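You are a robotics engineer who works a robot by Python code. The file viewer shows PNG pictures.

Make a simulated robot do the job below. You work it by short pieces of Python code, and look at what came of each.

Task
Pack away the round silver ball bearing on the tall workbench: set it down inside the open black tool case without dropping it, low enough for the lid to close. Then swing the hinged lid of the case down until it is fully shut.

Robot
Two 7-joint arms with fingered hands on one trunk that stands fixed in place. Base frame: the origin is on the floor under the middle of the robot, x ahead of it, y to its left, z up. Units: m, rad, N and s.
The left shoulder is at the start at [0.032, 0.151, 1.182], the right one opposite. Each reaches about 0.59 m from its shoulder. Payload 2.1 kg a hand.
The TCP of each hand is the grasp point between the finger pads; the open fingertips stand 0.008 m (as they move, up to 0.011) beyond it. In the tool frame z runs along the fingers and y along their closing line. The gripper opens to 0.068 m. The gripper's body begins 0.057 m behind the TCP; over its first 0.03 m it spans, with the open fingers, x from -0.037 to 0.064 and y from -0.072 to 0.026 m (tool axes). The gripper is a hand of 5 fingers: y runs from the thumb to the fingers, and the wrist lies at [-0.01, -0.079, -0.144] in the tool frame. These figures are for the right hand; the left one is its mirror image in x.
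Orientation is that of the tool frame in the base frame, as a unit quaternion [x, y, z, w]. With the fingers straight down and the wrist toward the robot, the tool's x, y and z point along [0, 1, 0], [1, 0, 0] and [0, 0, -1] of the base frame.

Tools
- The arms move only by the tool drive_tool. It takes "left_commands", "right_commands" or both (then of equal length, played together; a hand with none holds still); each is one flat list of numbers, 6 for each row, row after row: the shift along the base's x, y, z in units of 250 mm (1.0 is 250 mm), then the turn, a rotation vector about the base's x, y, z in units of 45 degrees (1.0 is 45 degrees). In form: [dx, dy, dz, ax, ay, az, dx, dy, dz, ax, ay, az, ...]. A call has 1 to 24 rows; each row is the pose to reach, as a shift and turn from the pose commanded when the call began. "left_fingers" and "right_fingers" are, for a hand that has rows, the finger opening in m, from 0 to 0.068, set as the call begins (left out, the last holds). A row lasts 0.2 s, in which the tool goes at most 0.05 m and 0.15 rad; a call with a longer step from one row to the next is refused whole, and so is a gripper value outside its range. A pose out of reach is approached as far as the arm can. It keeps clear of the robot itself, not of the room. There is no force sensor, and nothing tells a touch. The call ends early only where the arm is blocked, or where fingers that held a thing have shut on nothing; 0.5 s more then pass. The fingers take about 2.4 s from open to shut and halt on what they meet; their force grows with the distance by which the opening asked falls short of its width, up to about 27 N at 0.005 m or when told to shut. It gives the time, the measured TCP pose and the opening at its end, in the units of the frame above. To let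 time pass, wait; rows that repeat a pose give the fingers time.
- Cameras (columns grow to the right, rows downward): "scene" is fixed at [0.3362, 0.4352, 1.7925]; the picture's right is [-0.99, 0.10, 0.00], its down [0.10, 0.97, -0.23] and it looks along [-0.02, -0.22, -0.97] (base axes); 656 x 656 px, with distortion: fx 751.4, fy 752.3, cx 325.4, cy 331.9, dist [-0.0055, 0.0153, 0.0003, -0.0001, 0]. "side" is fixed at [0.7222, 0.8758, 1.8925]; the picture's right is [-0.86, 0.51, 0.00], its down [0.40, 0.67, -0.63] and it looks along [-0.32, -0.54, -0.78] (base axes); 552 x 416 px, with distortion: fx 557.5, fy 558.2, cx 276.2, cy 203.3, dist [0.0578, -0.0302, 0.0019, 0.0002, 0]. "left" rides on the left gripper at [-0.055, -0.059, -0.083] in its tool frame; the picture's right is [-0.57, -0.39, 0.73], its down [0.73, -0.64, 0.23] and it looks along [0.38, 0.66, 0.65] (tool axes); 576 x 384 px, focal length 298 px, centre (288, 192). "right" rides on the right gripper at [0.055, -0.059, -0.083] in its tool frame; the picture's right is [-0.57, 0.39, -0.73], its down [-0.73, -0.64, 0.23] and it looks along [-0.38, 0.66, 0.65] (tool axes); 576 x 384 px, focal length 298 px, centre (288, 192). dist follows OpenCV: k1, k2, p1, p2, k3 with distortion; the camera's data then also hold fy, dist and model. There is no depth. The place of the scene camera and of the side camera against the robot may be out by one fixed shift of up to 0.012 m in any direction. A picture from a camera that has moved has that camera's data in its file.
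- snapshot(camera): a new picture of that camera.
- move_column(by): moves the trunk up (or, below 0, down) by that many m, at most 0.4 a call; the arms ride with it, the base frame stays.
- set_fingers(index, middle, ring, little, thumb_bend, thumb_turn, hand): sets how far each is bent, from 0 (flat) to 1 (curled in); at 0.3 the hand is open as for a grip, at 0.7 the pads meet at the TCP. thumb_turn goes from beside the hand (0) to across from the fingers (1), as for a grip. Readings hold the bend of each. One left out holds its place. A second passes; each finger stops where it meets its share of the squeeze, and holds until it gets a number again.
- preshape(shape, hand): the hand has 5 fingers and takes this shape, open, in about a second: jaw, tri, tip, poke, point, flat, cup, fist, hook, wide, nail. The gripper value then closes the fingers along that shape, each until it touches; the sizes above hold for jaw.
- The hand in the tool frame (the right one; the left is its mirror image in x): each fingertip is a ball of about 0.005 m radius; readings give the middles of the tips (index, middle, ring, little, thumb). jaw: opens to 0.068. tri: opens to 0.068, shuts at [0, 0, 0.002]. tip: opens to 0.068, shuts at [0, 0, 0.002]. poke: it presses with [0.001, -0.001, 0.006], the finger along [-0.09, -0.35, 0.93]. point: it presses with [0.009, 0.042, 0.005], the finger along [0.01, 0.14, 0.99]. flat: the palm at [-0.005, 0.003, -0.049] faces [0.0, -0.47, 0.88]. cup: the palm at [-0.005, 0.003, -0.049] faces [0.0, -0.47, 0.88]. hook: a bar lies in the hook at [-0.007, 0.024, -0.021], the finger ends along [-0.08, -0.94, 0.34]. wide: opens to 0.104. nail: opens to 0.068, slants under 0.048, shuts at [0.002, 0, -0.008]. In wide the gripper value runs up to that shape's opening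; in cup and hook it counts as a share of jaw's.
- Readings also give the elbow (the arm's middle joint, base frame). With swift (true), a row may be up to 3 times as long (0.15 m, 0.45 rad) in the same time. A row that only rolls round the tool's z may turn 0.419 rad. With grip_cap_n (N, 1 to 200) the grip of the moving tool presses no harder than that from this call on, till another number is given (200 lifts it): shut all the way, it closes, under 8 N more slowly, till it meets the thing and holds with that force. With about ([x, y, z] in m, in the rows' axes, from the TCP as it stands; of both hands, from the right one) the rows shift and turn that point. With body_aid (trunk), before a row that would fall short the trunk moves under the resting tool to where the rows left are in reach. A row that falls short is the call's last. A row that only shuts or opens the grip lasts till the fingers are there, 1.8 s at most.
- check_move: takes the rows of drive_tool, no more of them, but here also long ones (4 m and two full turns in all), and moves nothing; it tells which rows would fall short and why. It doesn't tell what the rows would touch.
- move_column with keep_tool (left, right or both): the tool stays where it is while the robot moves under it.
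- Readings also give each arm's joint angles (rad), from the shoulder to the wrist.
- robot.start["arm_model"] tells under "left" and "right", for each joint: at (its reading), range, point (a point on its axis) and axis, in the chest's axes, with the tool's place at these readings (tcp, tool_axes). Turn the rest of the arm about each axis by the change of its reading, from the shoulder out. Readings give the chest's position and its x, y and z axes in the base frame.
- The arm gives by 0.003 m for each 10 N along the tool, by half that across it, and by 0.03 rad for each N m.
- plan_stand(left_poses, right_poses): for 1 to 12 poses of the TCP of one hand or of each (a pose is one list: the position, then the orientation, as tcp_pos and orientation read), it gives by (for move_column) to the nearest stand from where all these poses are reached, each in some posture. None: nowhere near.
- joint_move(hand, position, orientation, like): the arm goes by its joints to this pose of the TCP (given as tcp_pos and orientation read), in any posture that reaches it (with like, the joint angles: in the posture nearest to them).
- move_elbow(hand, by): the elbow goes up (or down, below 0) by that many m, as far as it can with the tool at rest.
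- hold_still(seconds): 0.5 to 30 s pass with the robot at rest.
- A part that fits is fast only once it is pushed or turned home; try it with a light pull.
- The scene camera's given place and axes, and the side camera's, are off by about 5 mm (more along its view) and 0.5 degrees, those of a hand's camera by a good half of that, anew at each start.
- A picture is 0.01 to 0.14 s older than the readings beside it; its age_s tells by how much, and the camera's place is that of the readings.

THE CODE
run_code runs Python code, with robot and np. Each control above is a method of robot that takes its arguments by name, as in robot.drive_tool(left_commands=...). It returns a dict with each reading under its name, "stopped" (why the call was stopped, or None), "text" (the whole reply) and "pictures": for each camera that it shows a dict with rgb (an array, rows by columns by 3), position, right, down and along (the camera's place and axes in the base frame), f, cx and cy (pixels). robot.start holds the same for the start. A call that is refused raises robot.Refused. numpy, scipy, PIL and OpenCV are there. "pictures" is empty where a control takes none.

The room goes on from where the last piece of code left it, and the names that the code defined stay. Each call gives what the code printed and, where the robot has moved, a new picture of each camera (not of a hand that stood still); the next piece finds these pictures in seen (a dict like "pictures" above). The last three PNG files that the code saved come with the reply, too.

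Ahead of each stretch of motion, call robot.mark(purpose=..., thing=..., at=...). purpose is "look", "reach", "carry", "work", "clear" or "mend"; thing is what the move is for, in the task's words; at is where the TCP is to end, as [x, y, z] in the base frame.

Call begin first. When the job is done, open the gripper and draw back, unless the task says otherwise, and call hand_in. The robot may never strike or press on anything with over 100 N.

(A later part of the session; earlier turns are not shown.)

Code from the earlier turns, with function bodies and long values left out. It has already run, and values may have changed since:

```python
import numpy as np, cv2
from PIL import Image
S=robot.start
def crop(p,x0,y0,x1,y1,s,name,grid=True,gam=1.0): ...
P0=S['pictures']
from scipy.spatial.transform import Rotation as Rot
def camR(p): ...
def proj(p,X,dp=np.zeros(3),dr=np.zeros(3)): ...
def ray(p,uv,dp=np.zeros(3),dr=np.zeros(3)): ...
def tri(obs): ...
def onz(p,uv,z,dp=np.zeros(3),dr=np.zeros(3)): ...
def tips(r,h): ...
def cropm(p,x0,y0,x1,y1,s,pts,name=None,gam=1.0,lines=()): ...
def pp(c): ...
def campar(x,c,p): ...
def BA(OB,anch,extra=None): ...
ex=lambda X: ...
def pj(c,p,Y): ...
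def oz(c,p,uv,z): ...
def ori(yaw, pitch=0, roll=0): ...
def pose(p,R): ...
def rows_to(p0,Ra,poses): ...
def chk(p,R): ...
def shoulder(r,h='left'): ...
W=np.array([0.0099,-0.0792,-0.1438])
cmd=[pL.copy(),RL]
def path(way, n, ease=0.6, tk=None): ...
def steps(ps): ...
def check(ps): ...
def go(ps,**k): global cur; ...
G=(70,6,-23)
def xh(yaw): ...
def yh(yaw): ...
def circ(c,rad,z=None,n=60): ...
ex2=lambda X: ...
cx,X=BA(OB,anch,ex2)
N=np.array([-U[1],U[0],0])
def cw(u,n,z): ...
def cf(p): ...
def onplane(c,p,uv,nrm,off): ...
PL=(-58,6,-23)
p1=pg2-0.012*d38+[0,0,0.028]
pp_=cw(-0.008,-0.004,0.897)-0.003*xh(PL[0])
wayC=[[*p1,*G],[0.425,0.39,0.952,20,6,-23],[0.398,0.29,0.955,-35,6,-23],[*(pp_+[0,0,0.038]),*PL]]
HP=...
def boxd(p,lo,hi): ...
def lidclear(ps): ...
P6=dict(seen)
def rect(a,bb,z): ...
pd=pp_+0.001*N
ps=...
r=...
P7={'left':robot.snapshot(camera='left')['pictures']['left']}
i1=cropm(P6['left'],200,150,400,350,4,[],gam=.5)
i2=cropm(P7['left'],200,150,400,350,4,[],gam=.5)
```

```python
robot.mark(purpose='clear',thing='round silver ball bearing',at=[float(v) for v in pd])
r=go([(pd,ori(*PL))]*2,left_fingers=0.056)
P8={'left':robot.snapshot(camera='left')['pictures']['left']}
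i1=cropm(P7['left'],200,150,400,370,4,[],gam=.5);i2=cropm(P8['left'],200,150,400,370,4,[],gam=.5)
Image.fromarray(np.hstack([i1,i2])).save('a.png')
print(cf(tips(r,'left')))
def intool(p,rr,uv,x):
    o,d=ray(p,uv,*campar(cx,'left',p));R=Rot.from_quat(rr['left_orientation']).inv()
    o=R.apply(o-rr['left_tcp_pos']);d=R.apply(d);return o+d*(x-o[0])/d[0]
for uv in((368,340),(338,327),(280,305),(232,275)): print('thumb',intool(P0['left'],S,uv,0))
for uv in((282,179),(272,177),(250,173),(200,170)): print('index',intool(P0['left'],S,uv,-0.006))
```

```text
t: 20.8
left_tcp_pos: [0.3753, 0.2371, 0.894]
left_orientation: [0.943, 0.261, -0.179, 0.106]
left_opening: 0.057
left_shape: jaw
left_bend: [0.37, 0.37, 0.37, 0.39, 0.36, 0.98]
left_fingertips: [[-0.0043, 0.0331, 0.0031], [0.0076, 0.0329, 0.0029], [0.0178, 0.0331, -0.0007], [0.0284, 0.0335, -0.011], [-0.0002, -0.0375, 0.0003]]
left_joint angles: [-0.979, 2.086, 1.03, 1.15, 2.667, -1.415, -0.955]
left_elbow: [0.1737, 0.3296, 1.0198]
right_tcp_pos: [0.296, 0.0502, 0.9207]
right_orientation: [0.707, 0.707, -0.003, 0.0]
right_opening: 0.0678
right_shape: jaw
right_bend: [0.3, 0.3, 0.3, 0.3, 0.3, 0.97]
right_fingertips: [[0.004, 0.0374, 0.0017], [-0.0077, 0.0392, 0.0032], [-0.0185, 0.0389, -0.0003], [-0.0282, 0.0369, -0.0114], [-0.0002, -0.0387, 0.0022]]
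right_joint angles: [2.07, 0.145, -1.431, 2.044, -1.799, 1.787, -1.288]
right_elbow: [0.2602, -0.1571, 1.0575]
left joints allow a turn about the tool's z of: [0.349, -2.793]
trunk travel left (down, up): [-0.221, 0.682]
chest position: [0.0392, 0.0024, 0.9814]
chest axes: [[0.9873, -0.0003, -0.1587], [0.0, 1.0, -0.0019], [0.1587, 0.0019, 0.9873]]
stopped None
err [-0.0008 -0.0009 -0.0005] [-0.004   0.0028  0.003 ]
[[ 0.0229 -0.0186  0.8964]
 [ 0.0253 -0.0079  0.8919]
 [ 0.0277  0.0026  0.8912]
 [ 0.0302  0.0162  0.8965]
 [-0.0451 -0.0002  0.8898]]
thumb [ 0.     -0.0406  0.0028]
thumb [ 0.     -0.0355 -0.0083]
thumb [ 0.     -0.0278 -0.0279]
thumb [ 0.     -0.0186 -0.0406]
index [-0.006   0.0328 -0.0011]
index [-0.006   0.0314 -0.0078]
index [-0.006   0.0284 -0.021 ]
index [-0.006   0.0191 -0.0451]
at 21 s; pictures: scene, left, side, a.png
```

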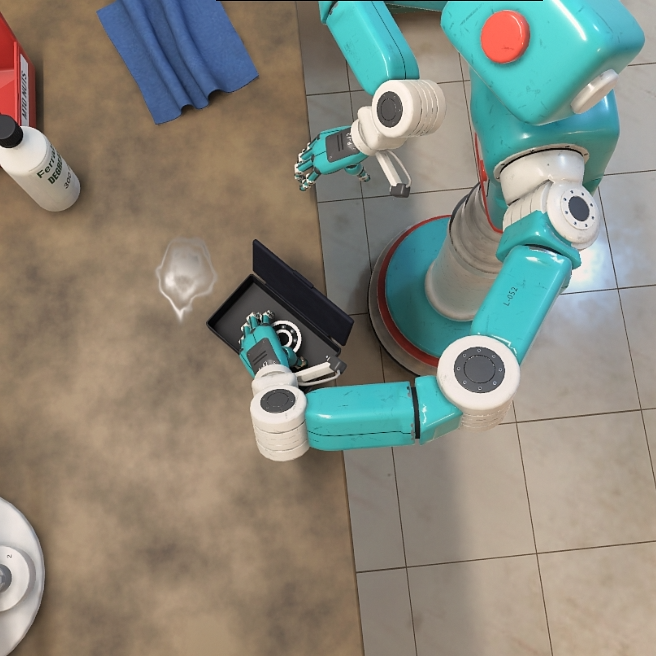

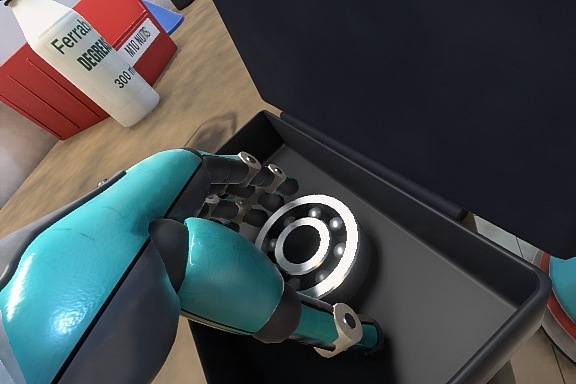

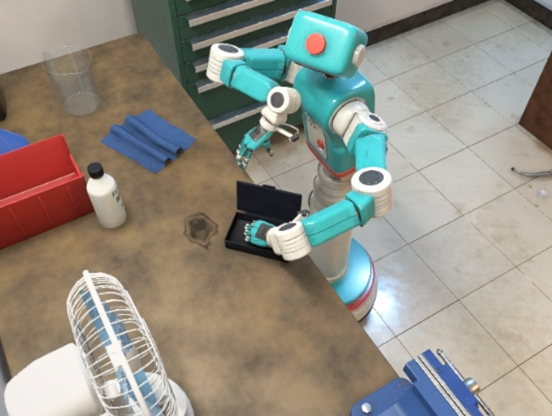

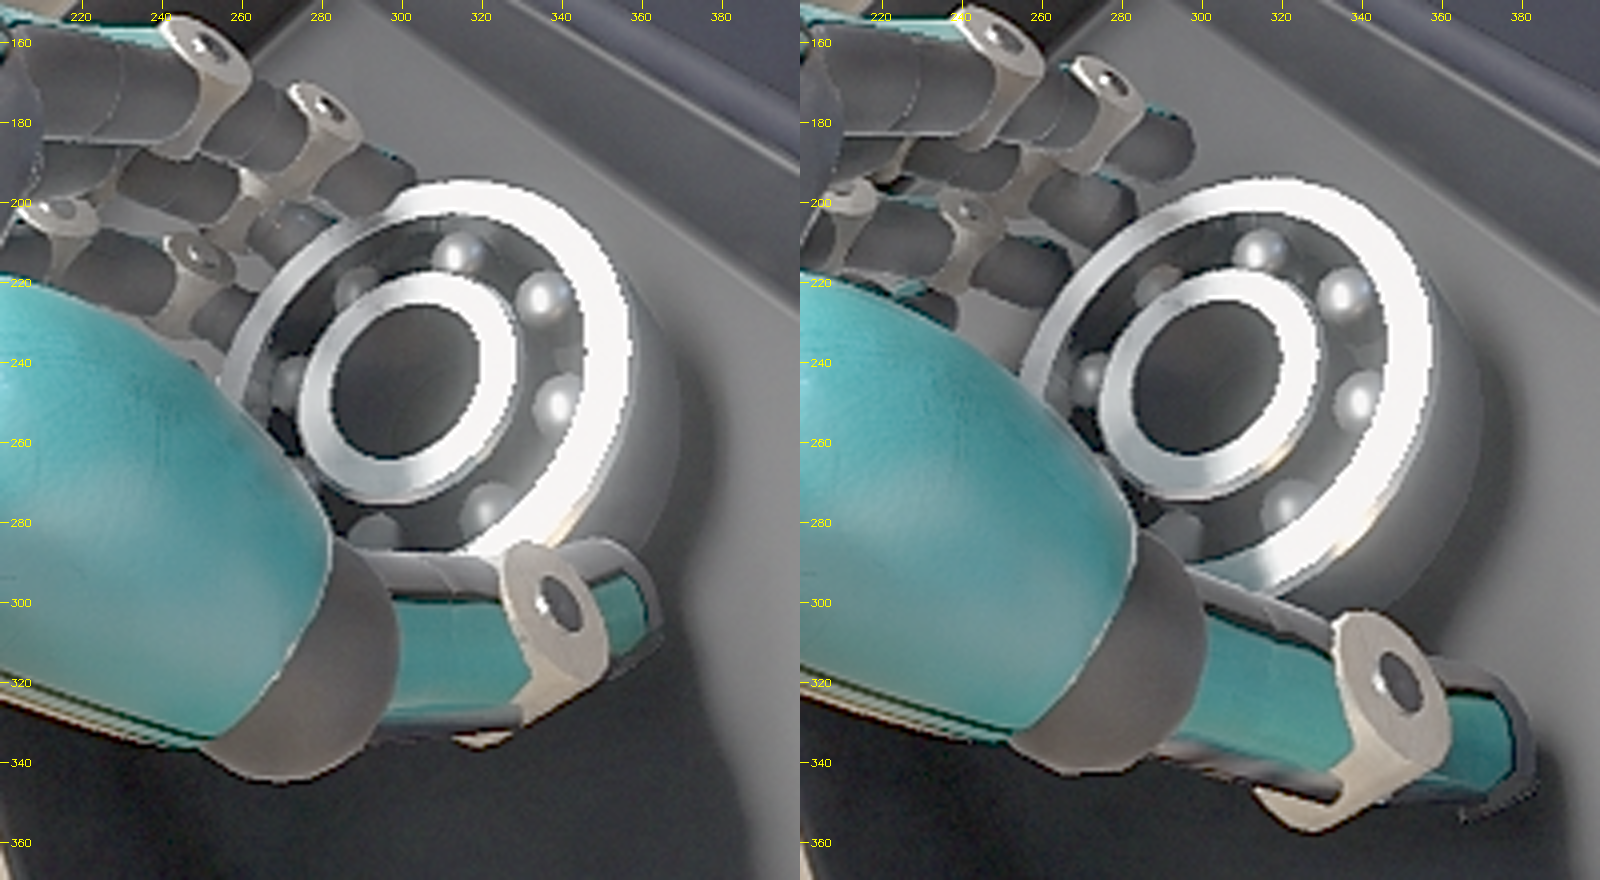

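```python
Hn,Hz=-0.0432,0.9085
TH=np.array([0,-0.036,0.002])
def seg(a,b,ra,rb,n=8): return [(np.array(a)+(np.array(b)-a)*t,ra+(rb-ra)*t) for t in np.linspace(0,1,n)]
thumb=seg(TH,[0,-0.033,-0.008],.005,.0058)+seg([0,-0.033,-0.008],[0,-0.028,-0.028],.0058,.0065)+seg([0,-0.028,-0.028],[0,-0.0186,-0.041],.008,.013)
fing=seg([-0.004,0.033,0.003],[-0.007,0.028,-0.021],.005,.006)+seg([-0.007,0.028,-0.021],[-0.009,0.016,-0.045],.006,.007)+seg([0.007,0.033,0.003],[0.005,0.038,-0.022],.005,.006)+seg([0.018,0.033,0],[0.018,0.033,-0.024],.005,.006)
def lidd(q,th):
    c=cf(q);dn,dz=c[1]-Hn,c[2]-Hz;a=np.radians(th)
    l=np.array([c[0],dn*np.cos(a)+dz*np.sin(a),-dn*np.sin(a)+dz*np.cos(a)])
    return min(boxd(l,[-.0715,.003,0],[.0715,.084,.0055]),boxd(l,[-.0135,.08,-.001],[.0135,.093,.005]))
def gap(parts,p,R,th): return min(lidd(p+R.apply(q),th)-rad for q,rad in parts)
def lidpose(th,rr,t,u,o):
    a=np.radians(th);q=cw(u,Hn+rr*np.cos(a)-t*np.sin(a),Hz+rr*np.sin(a)+t*np.cos(a))
    return [*(q-ori(*o).apply(TH)),*o]
def sim(ps,th=99):
    for p,R in ps:
        while th>-5 and gap(thumb,p,R,th)<0: th-=0.5
        tf=th
        while tf>0 and gap(fing,p,R,tf)>0: tf-=1
        print(cf(p+R.apply(TH)),'lid',th,'catch',tf,'gaps',round(gap(thumb,p,R,th),4),round(gap(fing,p,R,th),4),round(gap(HP[:5],p,R,th),4),'wrist',p+R.apply(W))
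    return th
O1=(0,6,-12)
w_in=lidpose(99,0.068,0.026,-0.028,O1)
wayA=[[*pd,*PL],[*(pd+[0,0,0.04]),-57,6,-23],[*cw(-0.008,-0.014,0.99),-40,6,-20],[*cw(-0.006,-0.036,1.018),-18,6,-15],[*(np.array(w_in[:3])+[0,0,0.034]),-3,6,-12],w_in]
psA=path(wayA,18,ease=0.4,tk=[0,1.6,3.8,6.2,8.2,9.8])
sim(psA)
wayB=[w_in,lidpose(88,0.067,0.018,-0.028,(0,4,-12)),lidpose(76,0.066,0.014,-0.028,(0,0,-12))]
psB=path(wayB,6,ease=0.4);print();th=sim(psB)
wayD=[wayB[-1]]+[lidpose(a,0.066,0.0105,-0.028,(0,0,-12)) for a in(60,45,30,15,0)]
psD=path(wayD,12,ease=0.5);print();sim(psD,th)
check(psA);check(psA[1::2]+psB[1::2]+psD)
```

```text
[-0.0437  0.0003  0.8972] lid 99 catch 49 gaps 0.0412 0.0223 0.0318 wrist [0.3825 0.3508 1.0223]
[-0.0437  0.0002  0.9061] lid 99 catch 54 gaps 0.0392 0.0217 0.0343 wrist [0.3822 0.3508 1.0312]
[-0.0437  0.      0.9162] lid 99 catch 58 gaps 0.0389 0.0234 0.0386 wrist [0.3817 0.3508 1.0413]
[-0.0438 -0.0003  0.928 ] lid 99 catch 63 gaps 0.0405 0.0255 0.0451 wrist [0.3808 0.3509 1.0531]
[-0.0439 -0.0021  0.9425] lid 99 catch 67 gaps 0.041 0.0282 0.053 wrist [0.3761 0.3502 1.0679]
[-0.044  -0.0071  0.9599] lid 99 catch 71 gaps 0.0387 0.0315 0.0574 wrist [0.3636 0.3472 1.0862]
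[-0.0437 -0.0146  0.977 ] lid 99 catch 73 gaps 0.034 0.0348 0.0582 wrist [0.3464 0.3408 1.1046]
[-0.0428 -0.0227  0.9899] lid 99 catch 0 gaps 0.028 0.0364 0.0595 wrist [0.3297 0.3317 1.1189]
[-0.0412 -0.0337  1.0018] lid 99 catch 0 gaps 0.0199 0.0366 0.0608 wrist [0.3109 0.3178 1.1323]
[-0.0389 -0.0456  1.0102] lid 99 catch 0 gaps 0.0166 0.0358 0.0616 wrist [0.2929 0.3008 1.1423]
[-0.0363 -0.0562  1.0122] lid 99 catch 0 gaps 0.0158 0.0336 0.0594 wrist [0.2786 0.2844 1.1455]
[-0.0333 -0.067   1.0109] lid 99 catch 0 gaps 0.0159 0.0291 0.0552 wrist [0.2659 0.2667 1.1452]
[-0.0306 -0.0752  1.0084] lid 99 catch 0 gaps 0.0172 0.0248 0.0517 wrist [0.2572 0.2525 1.1434]
[-0.0293 -0.0783  1.0054] lid 99 catch 0 gaps 0.0171 0.0226 0.0486 wrist [0.2538 0.2462 1.1406]
[-0.0287 -0.0788  0.9993] lid 99 catch 81 gaps 0.0142 0.021 0.0427 wrist [0.2528 0.2441 1.1346]
[-0.0283 -0.0792  0.9906] lid 99 catch 82 gaps 0.0114 0.0187 0.0344 wrist [0.2522 0.2427 1.1258]
[-0.0281 -0.0794  0.9811] lid 99 catch 87 gaps 0.0086 0.0164 0.0255 wrist [0.2518 0.2418 1.1164]
[-0.028  -0.0795  0.9716] lid 99 catch 90 gaps 0.0061 0.0133 0.0167 wrist [0.2517 0.2415 1.1069]

[-0.028  -0.0743  0.9731] lid 99 catch 86 gaps 0.0014 0.0187 0.0183 wrist [0.2563 0.2451 1.1087]
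[-0.028  -0.0669  0.9749] lid 94.5 catch 80.5 gaps 0.0005 0.0193 0.0189 wrist [0.2633 0.2502 1.1111]
[-0.028  -0.0579  0.9762] lid 88.5 catch 73.5 gaps 0.0001 0.019 0.0194 wrist [0.2725 0.2564 1.1135]
[-0.028  -0.0498  0.9766] lid 82.5 catch 66.5 gaps 0.0006 0.018 0.0196 wrist [0.2819 0.262  1.1152]
[-0.028  -0.0442  0.9764] lid 79.0 catch 60.0 gaps 0.0 0.0183 0.0198 wrist [0.2893 0.2658 1.1162]
[-0.028  -0.0408  0.9759] lid 76.0 catch 58.0 gaps 0.0007 0.0173 0.0196 wrist [0.2943 0.2681 1.1165]

[-0.028  -0.0367  0.9754] lid 73.5 catch 54.5 gaps 0.0004 0.0177 0.02 wrist [0.2972 0.2709 1.116 ]
[-0.028  -0.0318  0.9745] lid 70.0 catch 50.0 gaps 0.0005 0.0176 0.0204 wrist [0.3008 0.2743 1.1151]
[-0.028  -0.0253  0.9728] lid 65.0 catch 43.0 gaps 0.0005 0.0172 0.021 wrist [0.3055 0.2788 1.1134]
[-0.028  -0.0173  0.9702] lid 58.0 catch 0.0 gaps 0.0002 0.0162 0.0226 wrist [0.3114 0.2843 1.1107]
[-0.028  -0.008   0.9653] lid 49.0 catch 0.0 gaps 0.0002 0.0146 0.0252 wrist [0.3181 0.2907 1.1059]
[-0.028   0.001   0.9586] lid 39.5 catch -0.5 gaps 0.0 0.0141 0.0285 wrist [0.3247 0.2969 1.0992]
[-0.028   0.0089  0.9504] lid 29.5 catch -0.5 gaps 0.0003 0.0139 0.0329 wrist [0.3304 0.3023 1.0909]
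[-0.028   0.0148  0.9418] lid 20.5 catch -0.5 gaps 0.0004 0.0148 0.0371 wrist [0.3347 0.3063 1.0824]
[-0.028   0.0185  0.9341] lid 13.0 catch 0.0 gaps 0.0006 0.0159 0.0408 wrist [0.3373 0.3089 1.0747]
[-0.028   0.0207  0.9278] lid 7.5 catch -0.5 gaps 0.0003 0.0166 0.0431 wrist [0.3389 0.3104 1.0684]
[-0.028  0.022  0.923] lid 3.0 catch 0.0 gaps 0.0006 0.0173 0.0448 wrist [0.3399 0.3113 1.0636]
[-0.028   0.0228  0.919 ] lid -0.5 catch -0.5 gaps 0.0006 0.018 0.046 wrist [0.3405 0.3118 1.0596]
(np.float64(0.01749131452571313), 0.13167194974688032) every row is in reach
left fingertips at the last pose, as now bent (base frame): [[0.377, 0.196, 0.979], [0.377, 0.207, 0.976], [0.377, 0.218, 0.977], [0.376, 0.23, 0.986], [0.307, 0.2, 0.972]]
(np.float64(0.032003536502152916), 0.26177728064541267) every row is in reach
left fingertips at the last pose, as now bent (base frame): [[0.451, 0.266, 0.919], [0.451, 0.277, 0.917], [0.451, 0.289, 0.917], [0.451, 0.301, 0.926], [0.381, 0.271, 0.92]]
at 21 s; pictures: scene, side
```

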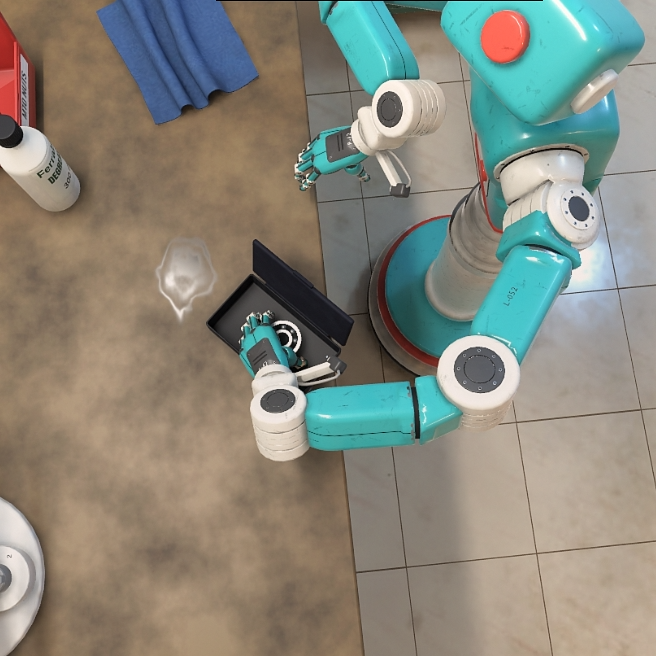

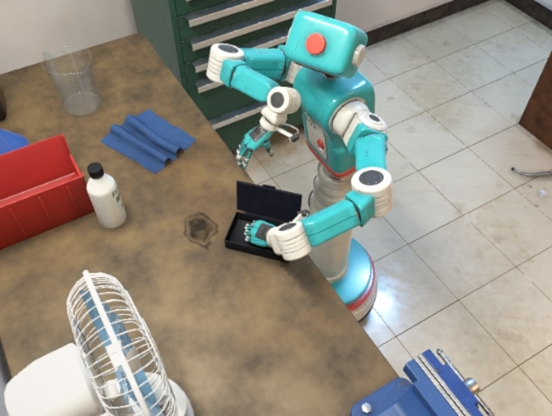

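```python
w_in=lidpose(99,0.070,0.026,-0.028,O1)
wayA[-1]=w_in
psA=path(wayA,18,ease=0.5,tk=[0,1.6,3.8,6.1,7.9,9.9])
robot.mark(purpose='reach',thing='hinged lid of the case',at=[float(v) for v in w_in[:3]])
if check(psA) and steps(psA)[1]<0.15: r=go(psA)
print(cf(tips(r,'left')))
```

```text
(np.float64(0.018943481090504564), 0.14781062071662388) every row is in reach
left fingertips at the last pose, as now bent (base frame): [[0.376, 0.196, 0.981], [0.377, 0.207, 0.978], [0.377, 0.218, 0.979], [0.376, 0.23, 0.988], [0.307, 0.2, 0.974]]
t: 25.4
left_tcp_pos: [0.344, 0.2022, 0.9799]
left_orientation: [0.706, 0.699, -0.037, 0.111]
left_opening: 0.0551
left_shape: jaw
left_bend: [0.37, 0.37, 0.37, 0.39, 0.39, 0.98]
left_fingertips: [[-0.0043, 0.0331, 0.0031], [0.0076, 0.0329, 0.0029], [0.0178, 0.0331, -0.0007], [0.0284, 0.0335, -0.011], [-0.0008, -0.0338, 0.0019]]
left_joint angles: [-0.103, 1.854, 0.764, 2.131, 1.677, -1.147, 0.867]
left_elbow: [0.0918, 0.3572, 1.0492]
right_tcp_pos: [0.2961, 0.0501, 0.9206]
right_orientation: [0.707, 0.707, -0.003, 0.0]
right_opening: 0.0678
right_shape: jaw
right_bend: [0.3, 0.3, 0.3, 0.3, 0.3, 0.97]
right_fingertips: [[0.004, 0.0374, 0.0017], [-0.0077, 0.0392, 0.0032], [-0.0185, 0.0389, -0.0003], [-0.0282, 0.0369, -0.0114], [-0.0002, -0.0387, 0.0022]]
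right_joint angles: [2.07, 0.147, -1.431, 2.042, -1.799, 1.787, -1.29]
right_elbow: [0.2602, -0.1571, 1.0575]
left joints allow a turn about the tool's z of: [2.618, -2.269]
trunk travel left (down, up): [-0.221, 0.682]
chest position: [0.0394, 0.0022, 0.981]
chest axes: [[0.9874, -0.0003, -0.1583], [0.0, 1.0, -0.0018], [0.1583, 0.0018, 0.9874]]
stopped None
err [-0.0007  0.0005  0.0006] [-0.0005 -0.0004  0.0011]
[[ 0.0216 -0.0331  0.9812]
 [ 0.0131 -0.0251  0.979 ]
 [ 0.0054 -0.0177  0.9804]
 [-0.004  -0.0094  0.9882]
 [-0.0267 -0.079   0.9747]]
at 25 s; pictures: scene, left, side
```

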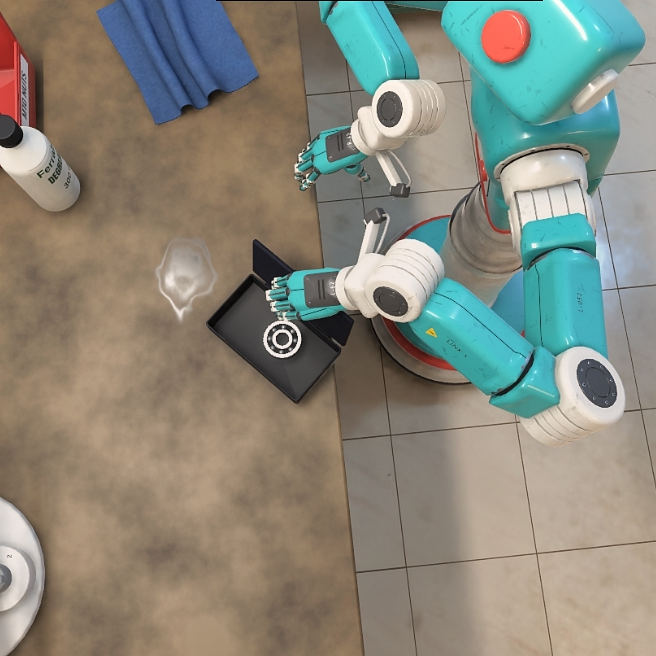

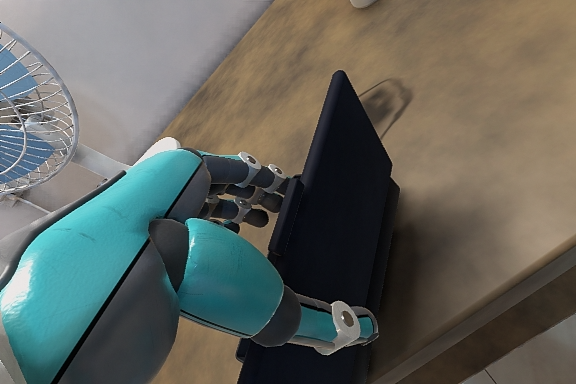

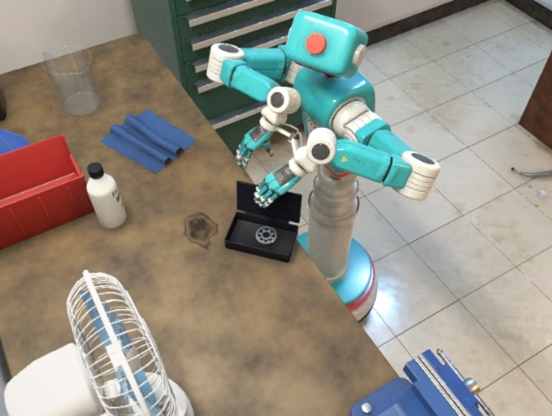

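```python
P9=dict(seen)
robot.mark(purpose='work',thing='hinged lid of the case',at=[float(v) for v in wayD[-1][:3]])
wayB=[w_in,lidpose(88,0.068,0.018,-0.028,(0,4,-12)),lidpose(73,0.066,0.0135,-0.028,(0,0,-12))]
psB=path(wayB,8,ease=0.5)
r=go(psB)
def lidline(th,t=0.0055):
    a=np.radians(th);return np.array([cw(u,Hn+q*np.cos(a)-t*np.sin(a),Hz+q*np.sin(a)+t*np.cos(a)) for u,q in((-.0715,.003),(.0715,.003),(.0715,.084),(-.0715,.084),(-.0715,.003))])
def show(th):
    Q={c:robot.snapshot(camera=c)['pictures'][c] for c in('scene','side','left')}
    L=lambda c:[pj(c,Q[c],lidline(th)),pj(c,Q[c],rect(.0715,.0403,.908))]
    i1=cropm(Q['scene'],195,230,365,410,5,[],gam=.55,lines=L('scene'));i2=cropm(Q['side'],215,170,315,270,9,[],gam=.55,lines=L('side'))
    Image.fromarray(np.hstack([i1,i2])).save('a.png')
    cropm(Q['left'],150,0,576,384,2,[],'b.png',gam=.55,lines=L('left'));return Q
Q=show(73)
```

```text
t: 27.5
left_tcp_pos: [0.376, 0.2302, 0.9788]
left_orientation: [0.704, 0.703, -0.071, 0.076]
left_opening: 0.0551
left_shape: jaw
left_bend: [0.37, 0.37, 0.37, 0.39, 0.39, 0.98]
left_fingertips: [[-0.0043, 0.0331, 0.0031], [0.0076, 0.0329, 0.0029], [0.0178, 0.0331, -0.0007], [0.0284, 0.0335, -0.011], [-0.0008, -0.0338, 0.0019]]
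left_joint angles: [-0.237, 1.974, 0.756, 1.82, 1.84, -1.117, 0.613]
left_elbow: [0.1057, 0.3453, 1.067]
right_tcp_pos: [0.2961, 0.0501, 0.9206]
right_orientation: [0.707, 0.707, -0.003, 0.0]
right_opening: 0.0678
right_shape: jaw
right_bend: [0.3, 0.3, 0.3, 0.3, 0.3, 0.97]
right_fingertips: [[0.004, 0.0374, 0.0017], [-0.0077, 0.0392, 0.0032], [-0.0185, 0.0389, -0.0003], [-0.0282, 0.0369, -0.0114], [-0.0002, -0.0387, 0.0022]]
right_joint angles: [2.07, 0.145, -1.431, 2.044, -1.799, 1.787, -1.29]
right_elbow: [0.2602, -0.1571, 1.0575]
left joints allow a turn about the tool's z of: [1.92, -1.92]
trunk travel left (down, up): [-0.221, 0.682]
chest position: [0.0395, 0.0021, 0.981]
chest axes: [[0.9874, -0.0003, -0.1584], [0.0, 1.0, -0.0018], [0.1584, 0.0017, 0.9874]]
stopped None
err [-0.0004 -0.0011  0.0013] [ 0.0012 -0.0072 -0.0007]
at 27 s; pictures: scene, left, side, a.png, b.png
```

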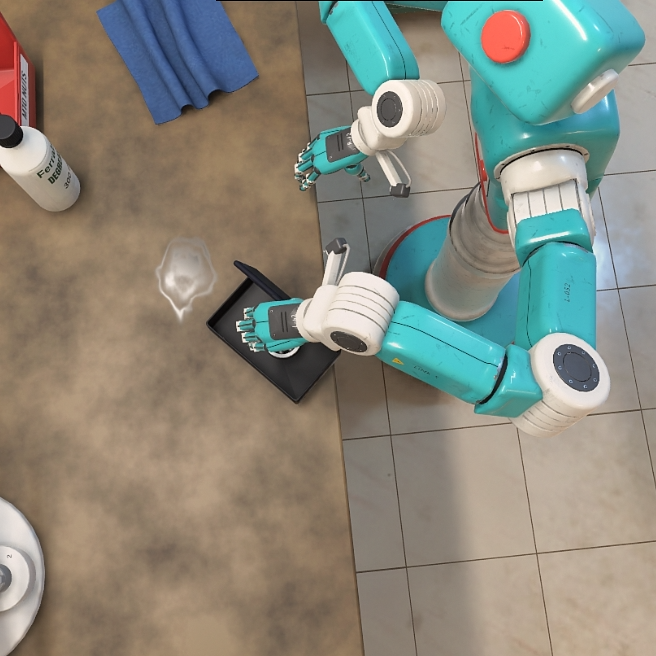

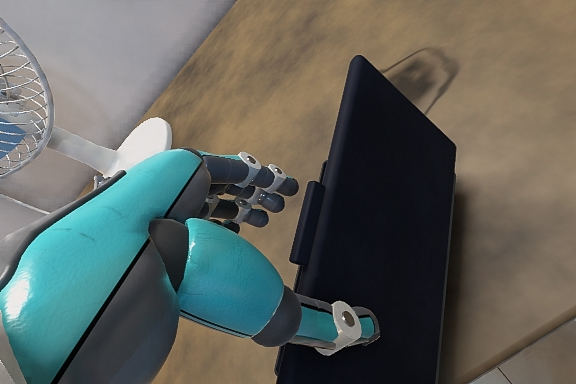

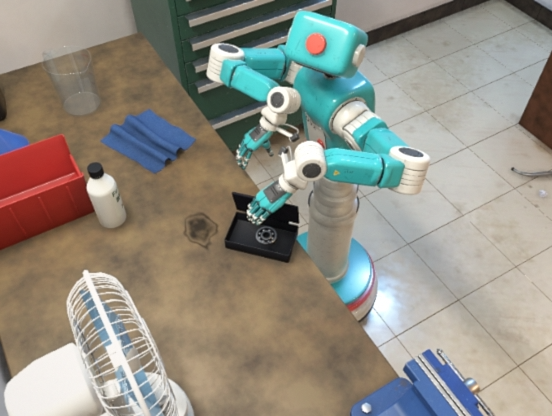

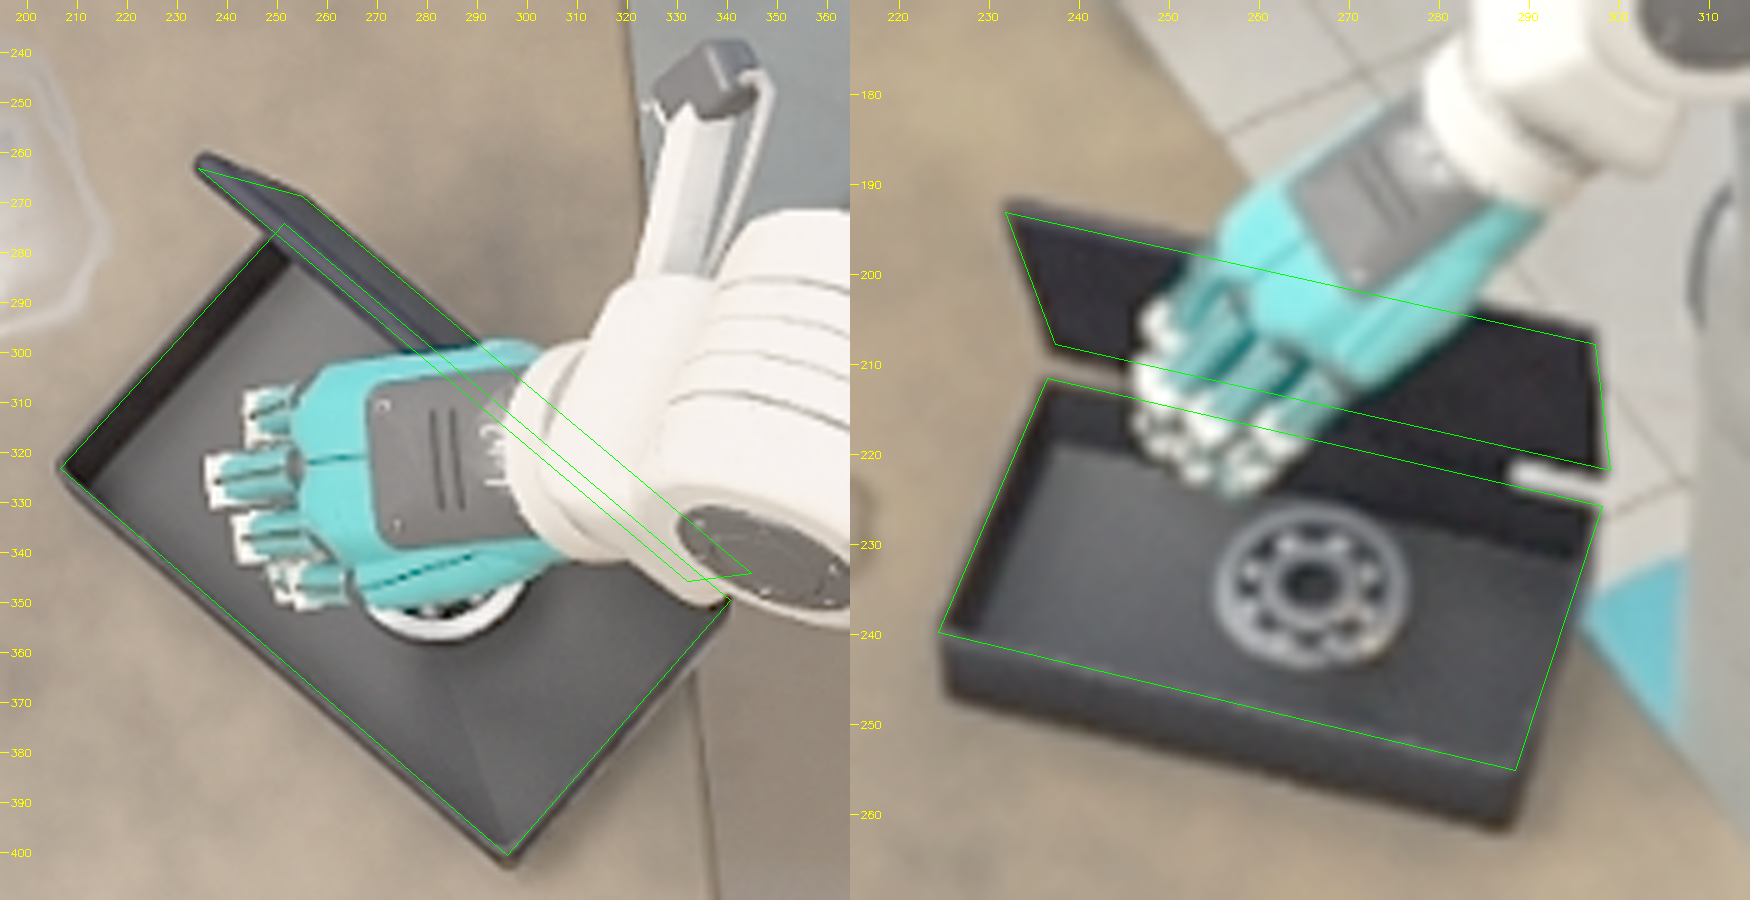

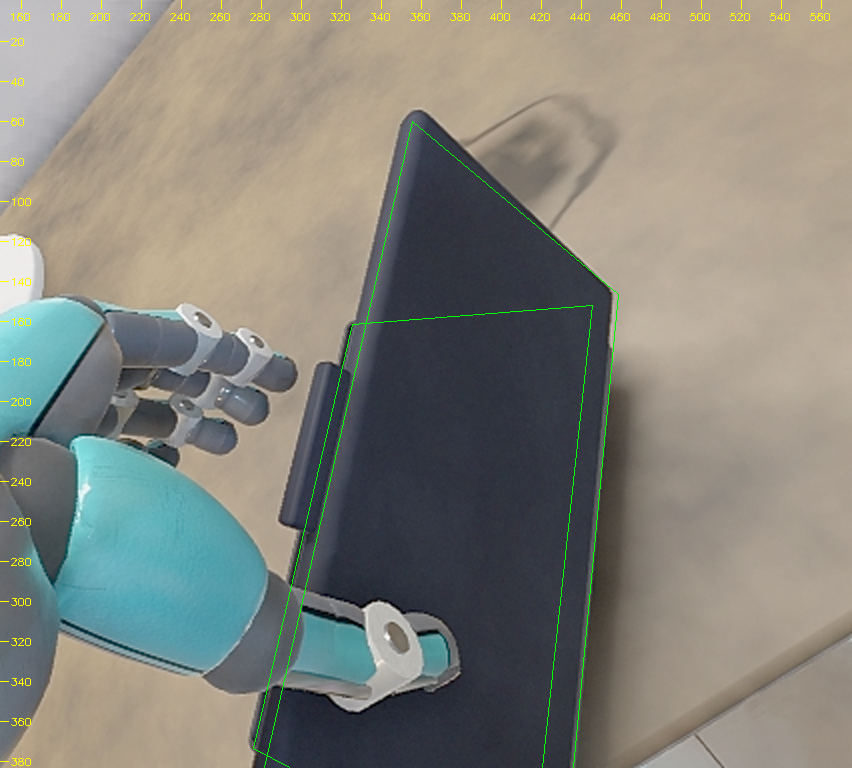

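```python
wayD=[wayB[-1]]+[lidpose(a,q,t,-0.028,(0,pt,-12)) for a,q,t,pt in((60,.063,.012,-5),(45,.062,.011,-10),(30,.063,.0105,-13),(15,.065,.0105,-13),(0,.066,.009,-13))]
psD=path(wayD,14,ease=0.75);sim(psD,74)
robot.mark(purpose='work',thing='hinged lid of the case',at=[float(v) for v in wayD[-1][:3]])
ok=min(gap(fing,p,R,a) for (p,R),a in [(psD[-1],0)])>0.006
if check(psD) and ok:
    r=go(psD);print(cf(tips(r,'left')));Q=show(0)
```

```text
[-0.028  -0.0357  0.9752] lid 72.5 catch 53.5 gaps 0.0006 0.0173 0.0198 wrist [0.2989 0.2716 1.116 ]
[-0.028  -0.034   0.9745] lid 71.5 catch 51.5 gaps 0.0001 0.0174 0.0195 wrist [0.3016 0.2728 1.1158]
[-0.028  -0.0313  0.9734] lid 69.0 catch 49.0 gaps 0.0006 0.0165 0.0188 wrist [0.3059 0.2747 1.1153]
[-0.028  -0.0272  0.9715] lid 65.5 catch 45.5 gaps 0.0006 0.0156 0.0181 wrist [0.3123 0.2775 1.1143]
[-0.028  -0.0218  0.9689] lid 61.0 catch 40.0 gaps 0.0 0.0149 0.0173 wrist [0.3208 0.2812 1.1127]
[-0.028  -0.0155  0.9655] lid 54.5 catch 33.5 gaps 0.0001 0.0131 0.0172 wrist [0.3309 0.2855 1.1104]
[-0.028  -0.0082  0.9609] lid 46.5 catch 25.5 gaps 0.0002 0.0117 0.0183 wrist [0.3423 0.2905 1.1067]
[-0.028   0.0016  0.9535] lid 35.5 catch -0.5 gaps 0.0001 0.0114 0.0216 wrist [0.3564 0.2973 1.1   ]
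[-0.028   0.0106  0.9442] lid 24.0 catch 0.0 gaps 0.0002 0.0114 0.0274 wrist [0.3643 0.3034 1.0909]
[-0.028   0.0168  0.9356] lid 15.0 catch 0.0 gaps 0.0002 0.0128 0.0323 wrist [0.3688 0.3077 1.0823]
[-0.028   0.0199  0.9284] lid 8.0 catch 0.0 gaps 0.0004 0.0136 0.0361 wrist [0.3711 0.3099 1.0751]
[-0.028   0.0216  0.9232] lid 3.5 catch -0.5 gaps 0.0002 0.0146 0.0381 wrist [0.3723 0.311  1.0698]
[-0.028   0.0224  0.9198] lid 0.5 catch -0.5 gaps 0.0002 0.0152 0.0397 wrist [0.3729 0.3116 1.0664]
[-0.028   0.0228  0.9175] lid -1.5 catch -1.5 gaps 0.0002 0.0155 0.0407 wrist [0.3732 0.3118 1.0642]
(np.float64(0.013266175756880187), 0.047654699095783924) every row is in reach
left fingertips at the last pose, as now bent (base frame): [[0.45, 0.267, 0.902], [0.449, 0.277, 0.9], [0.449, 0.289, 0.9], [0.451, 0.301, 0.909], [0.384, 0.271, 0.917]]
t: 30.7
left_tcp_pos: [0.4197, 0.2712, 0.9136]
left_orientation: [0.69, 0.707, -0.153, -0.006]
left_opening: 0.0571
left_shape: jaw
left_bend: [0.37, 0.37, 0.37, 0.39, 0.36, 0.97]
left_fingertips: [[-0.0043, 0.0331, 0.0031], [0.0076, 0.0329, 0.0029], [0.0178, 0.0331, -0.0007], [0.0284, 0.0335, -0.011], [-0.0007, -0.0361, 0.0022]]
left_joint angles: [-0.641, 2.164, 0.764, 1.323, 2.093, -1.105, 0.239]
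left_elbow: [0.1679, 0.3223, 1.0599]
right_tcp_pos: [0.2963, 0.05, 0.9205]
right_orientation: [0.707, 0.707, -0.003, 0.0]
right_opening: 0.0678
right_shape: jaw
right_bend: [0.3, 0.3, 0.3, 0.3, 0.3, 0.97]
right_fingertips: [[0.004, 0.0374, 0.0017], [-0.0077, 0.0392, 0.0032], [-0.0185, 0.0389, -0.0003], [-0.0282, 0.0369, -0.0114], [-0.0002, -0.0387, 0.0022]]
right_joint angles: [2.07, 0.145, -1.431, 2.042, -1.799, 1.787, -1.29]
right_elbow: [0.26, -0.1613, 1.0584]
left joints allow a turn about the tool's z of: [0.873, -1.396]
trunk travel left (down, up): [-0.221, 0.682]
chest position: [0.0399, 0.0018, 0.981]
chest axes: [[0.9873, -0.0003, -0.1588], [0.0001, 1.0, -0.0014], [0.1588, 0.0014, 0.9873]]
stopped None
err [ 0.0005 -0.0011  0.0023] [-0.0002 -0.0002  0.0004]
[[ 0.0226  0.0683  0.9041]
 [ 0.0136  0.0758  0.9019]
 [ 0.0061  0.0835  0.9032]
 [-0.0015  0.0937  0.9108]
 [-0.0264  0.0219  0.9198]]
at 31 s; pictures: scene, left, side, a.png, b.png
```

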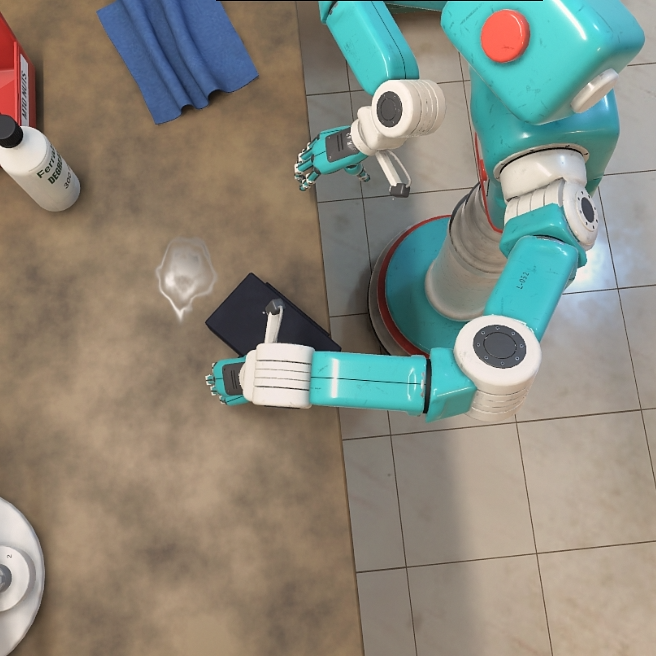

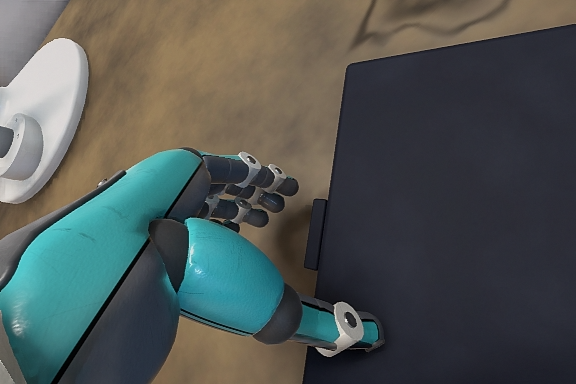

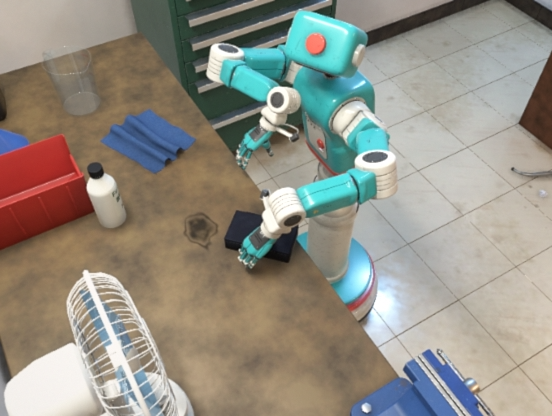

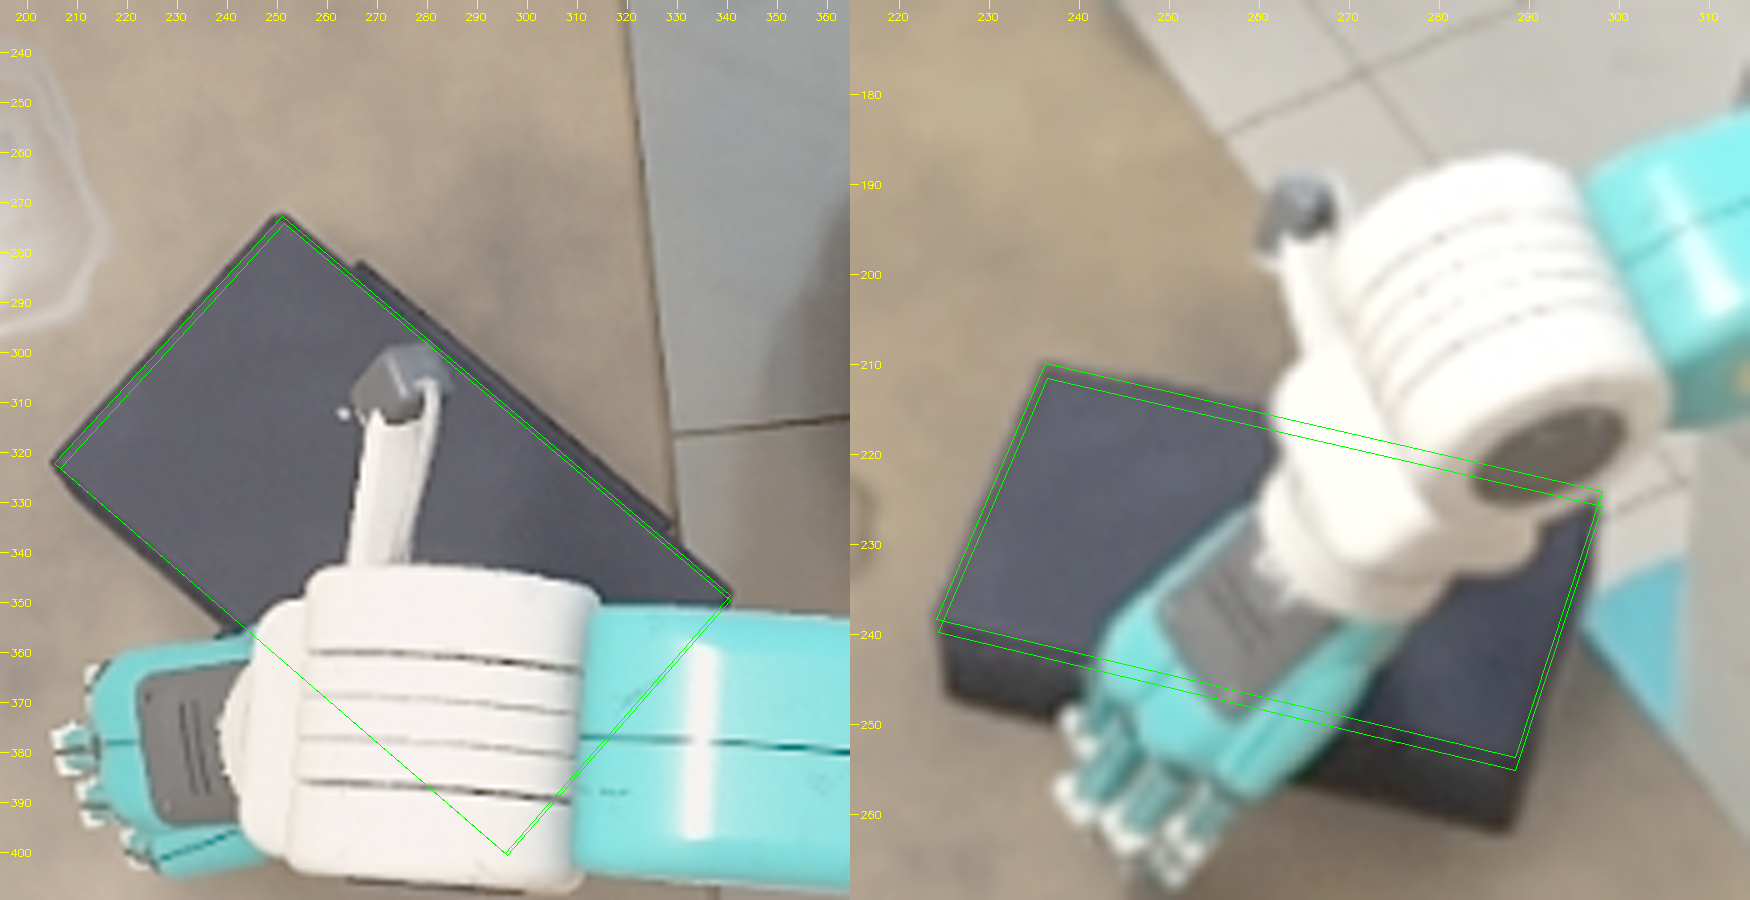

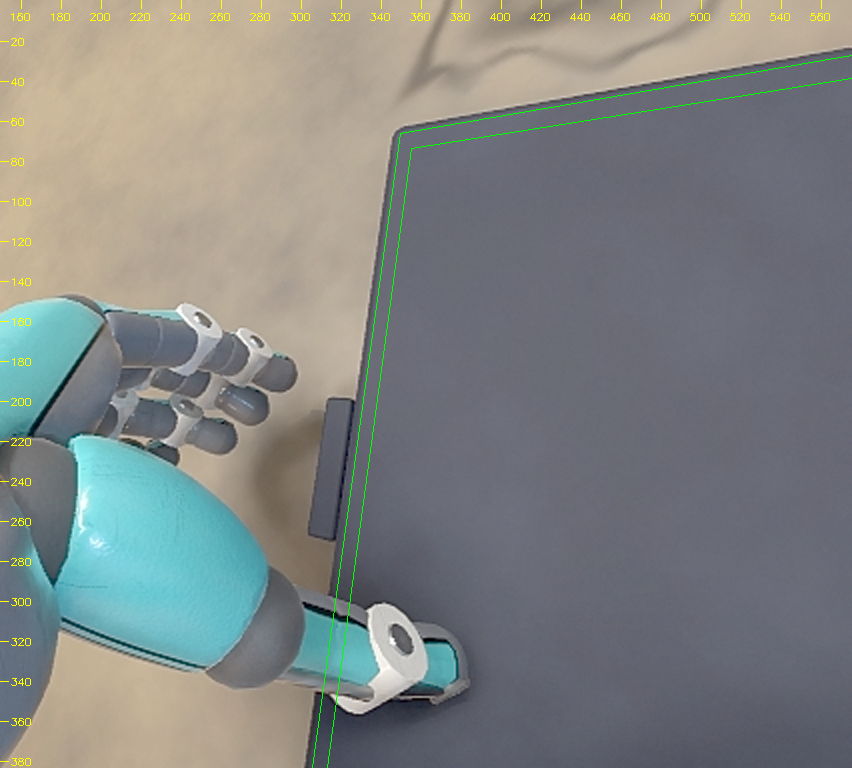

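```python
w0=wayD[-1]
end=[0.25,0.32,1.02]
robot.mark(purpose='clear',thing='hinged lid of the case',at=end)
ps=path([w0,[w0[0]-0.006,w0[1]+0.002,w0[2]+0.04,0,-11,-11],[0.35,0.295,1.005,0,-5,-5],[*end,0,0,0]],12,ease=0.6)
if check(ps): r=go(ps,left_fingers=0.068)
Q=show(0)
crop(Q['left'],290,0,450,160,6,'b.png',gam=.5)
```

```text
(np.float64(0.03295093208864315), 0.05690273252333742) every row is in reach
left fingertips at the last pose, as now bent (base frame): [[0.282, 0.315, 1.017], [0.282, 0.326, 1.017], [0.282, 0.337, 1.02], [0.282, 0.347, 1.031], [0.213, 0.318, 1.018]]
t: 33.5
left_tcp_pos: [0.2472, 0.3201, 1.0201]
left_orientation: [0.706, 0.708, 0.001, 0.002]
left_opening: 0.0678
left_shape: jaw
left_bend: [0.32, 0.3, 0.3, 0.29, 0.3, 0.98]
left_fingertips: [[-0.0044, 0.0358, 0.0026], [0.0076, 0.0396, 0.0033], [0.0179, 0.0383, 0.0], [0.0288, 0.0374, -0.0126], [0.0006, -0.0392, 0.0004]]
left_joint angles: [0.361, 1.524, 0.86, 1.946, 1.686, -1.97, 0.368]
left_elbow: [0.0664, 0.3694, 0.9913]
right_tcp_pos: [0.296, 0.0501, 0.9206]
right_orientation: [0.707, 0.707, -0.003, 0.0]
right_opening: 0.0678
right_shape: jaw
right_bend: [0.3, 0.3, 0.3, 0.3, 0.3, 0.97]
right_fingertips: [[0.004, 0.0374, 0.0017], [-0.0077, 0.0392, 0.0032], [-0.0185, 0.0389, -0.0003], [-0.0282, 0.0369, -0.0114], [-0.0002, -0.0387, 0.0022]]
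right_joint angles: [2.07, 0.148, -1.431, 2.044, -1.799, 1.785, -1.292]
right_elbow: [0.2606, -0.156, 1.0586]
left joints allow a turn about the tool's z of: [1.745, -2.443]
trunk travel left (down, up): [-0.221, 0.682]
chest position: [0.0389, 0.0025, 0.981]
chest axes: [[0.9875, -0.0003, -0.1579], [0.0, 1.0, -0.0022], [0.1579, 0.0021, 0.9875]]
stopped None
err [-0.0028  0.0001  0.0001] [-0.0014 -0.0042  0.0028]
at 34 s; pictures: scene, left, side, a.png, b.png
```

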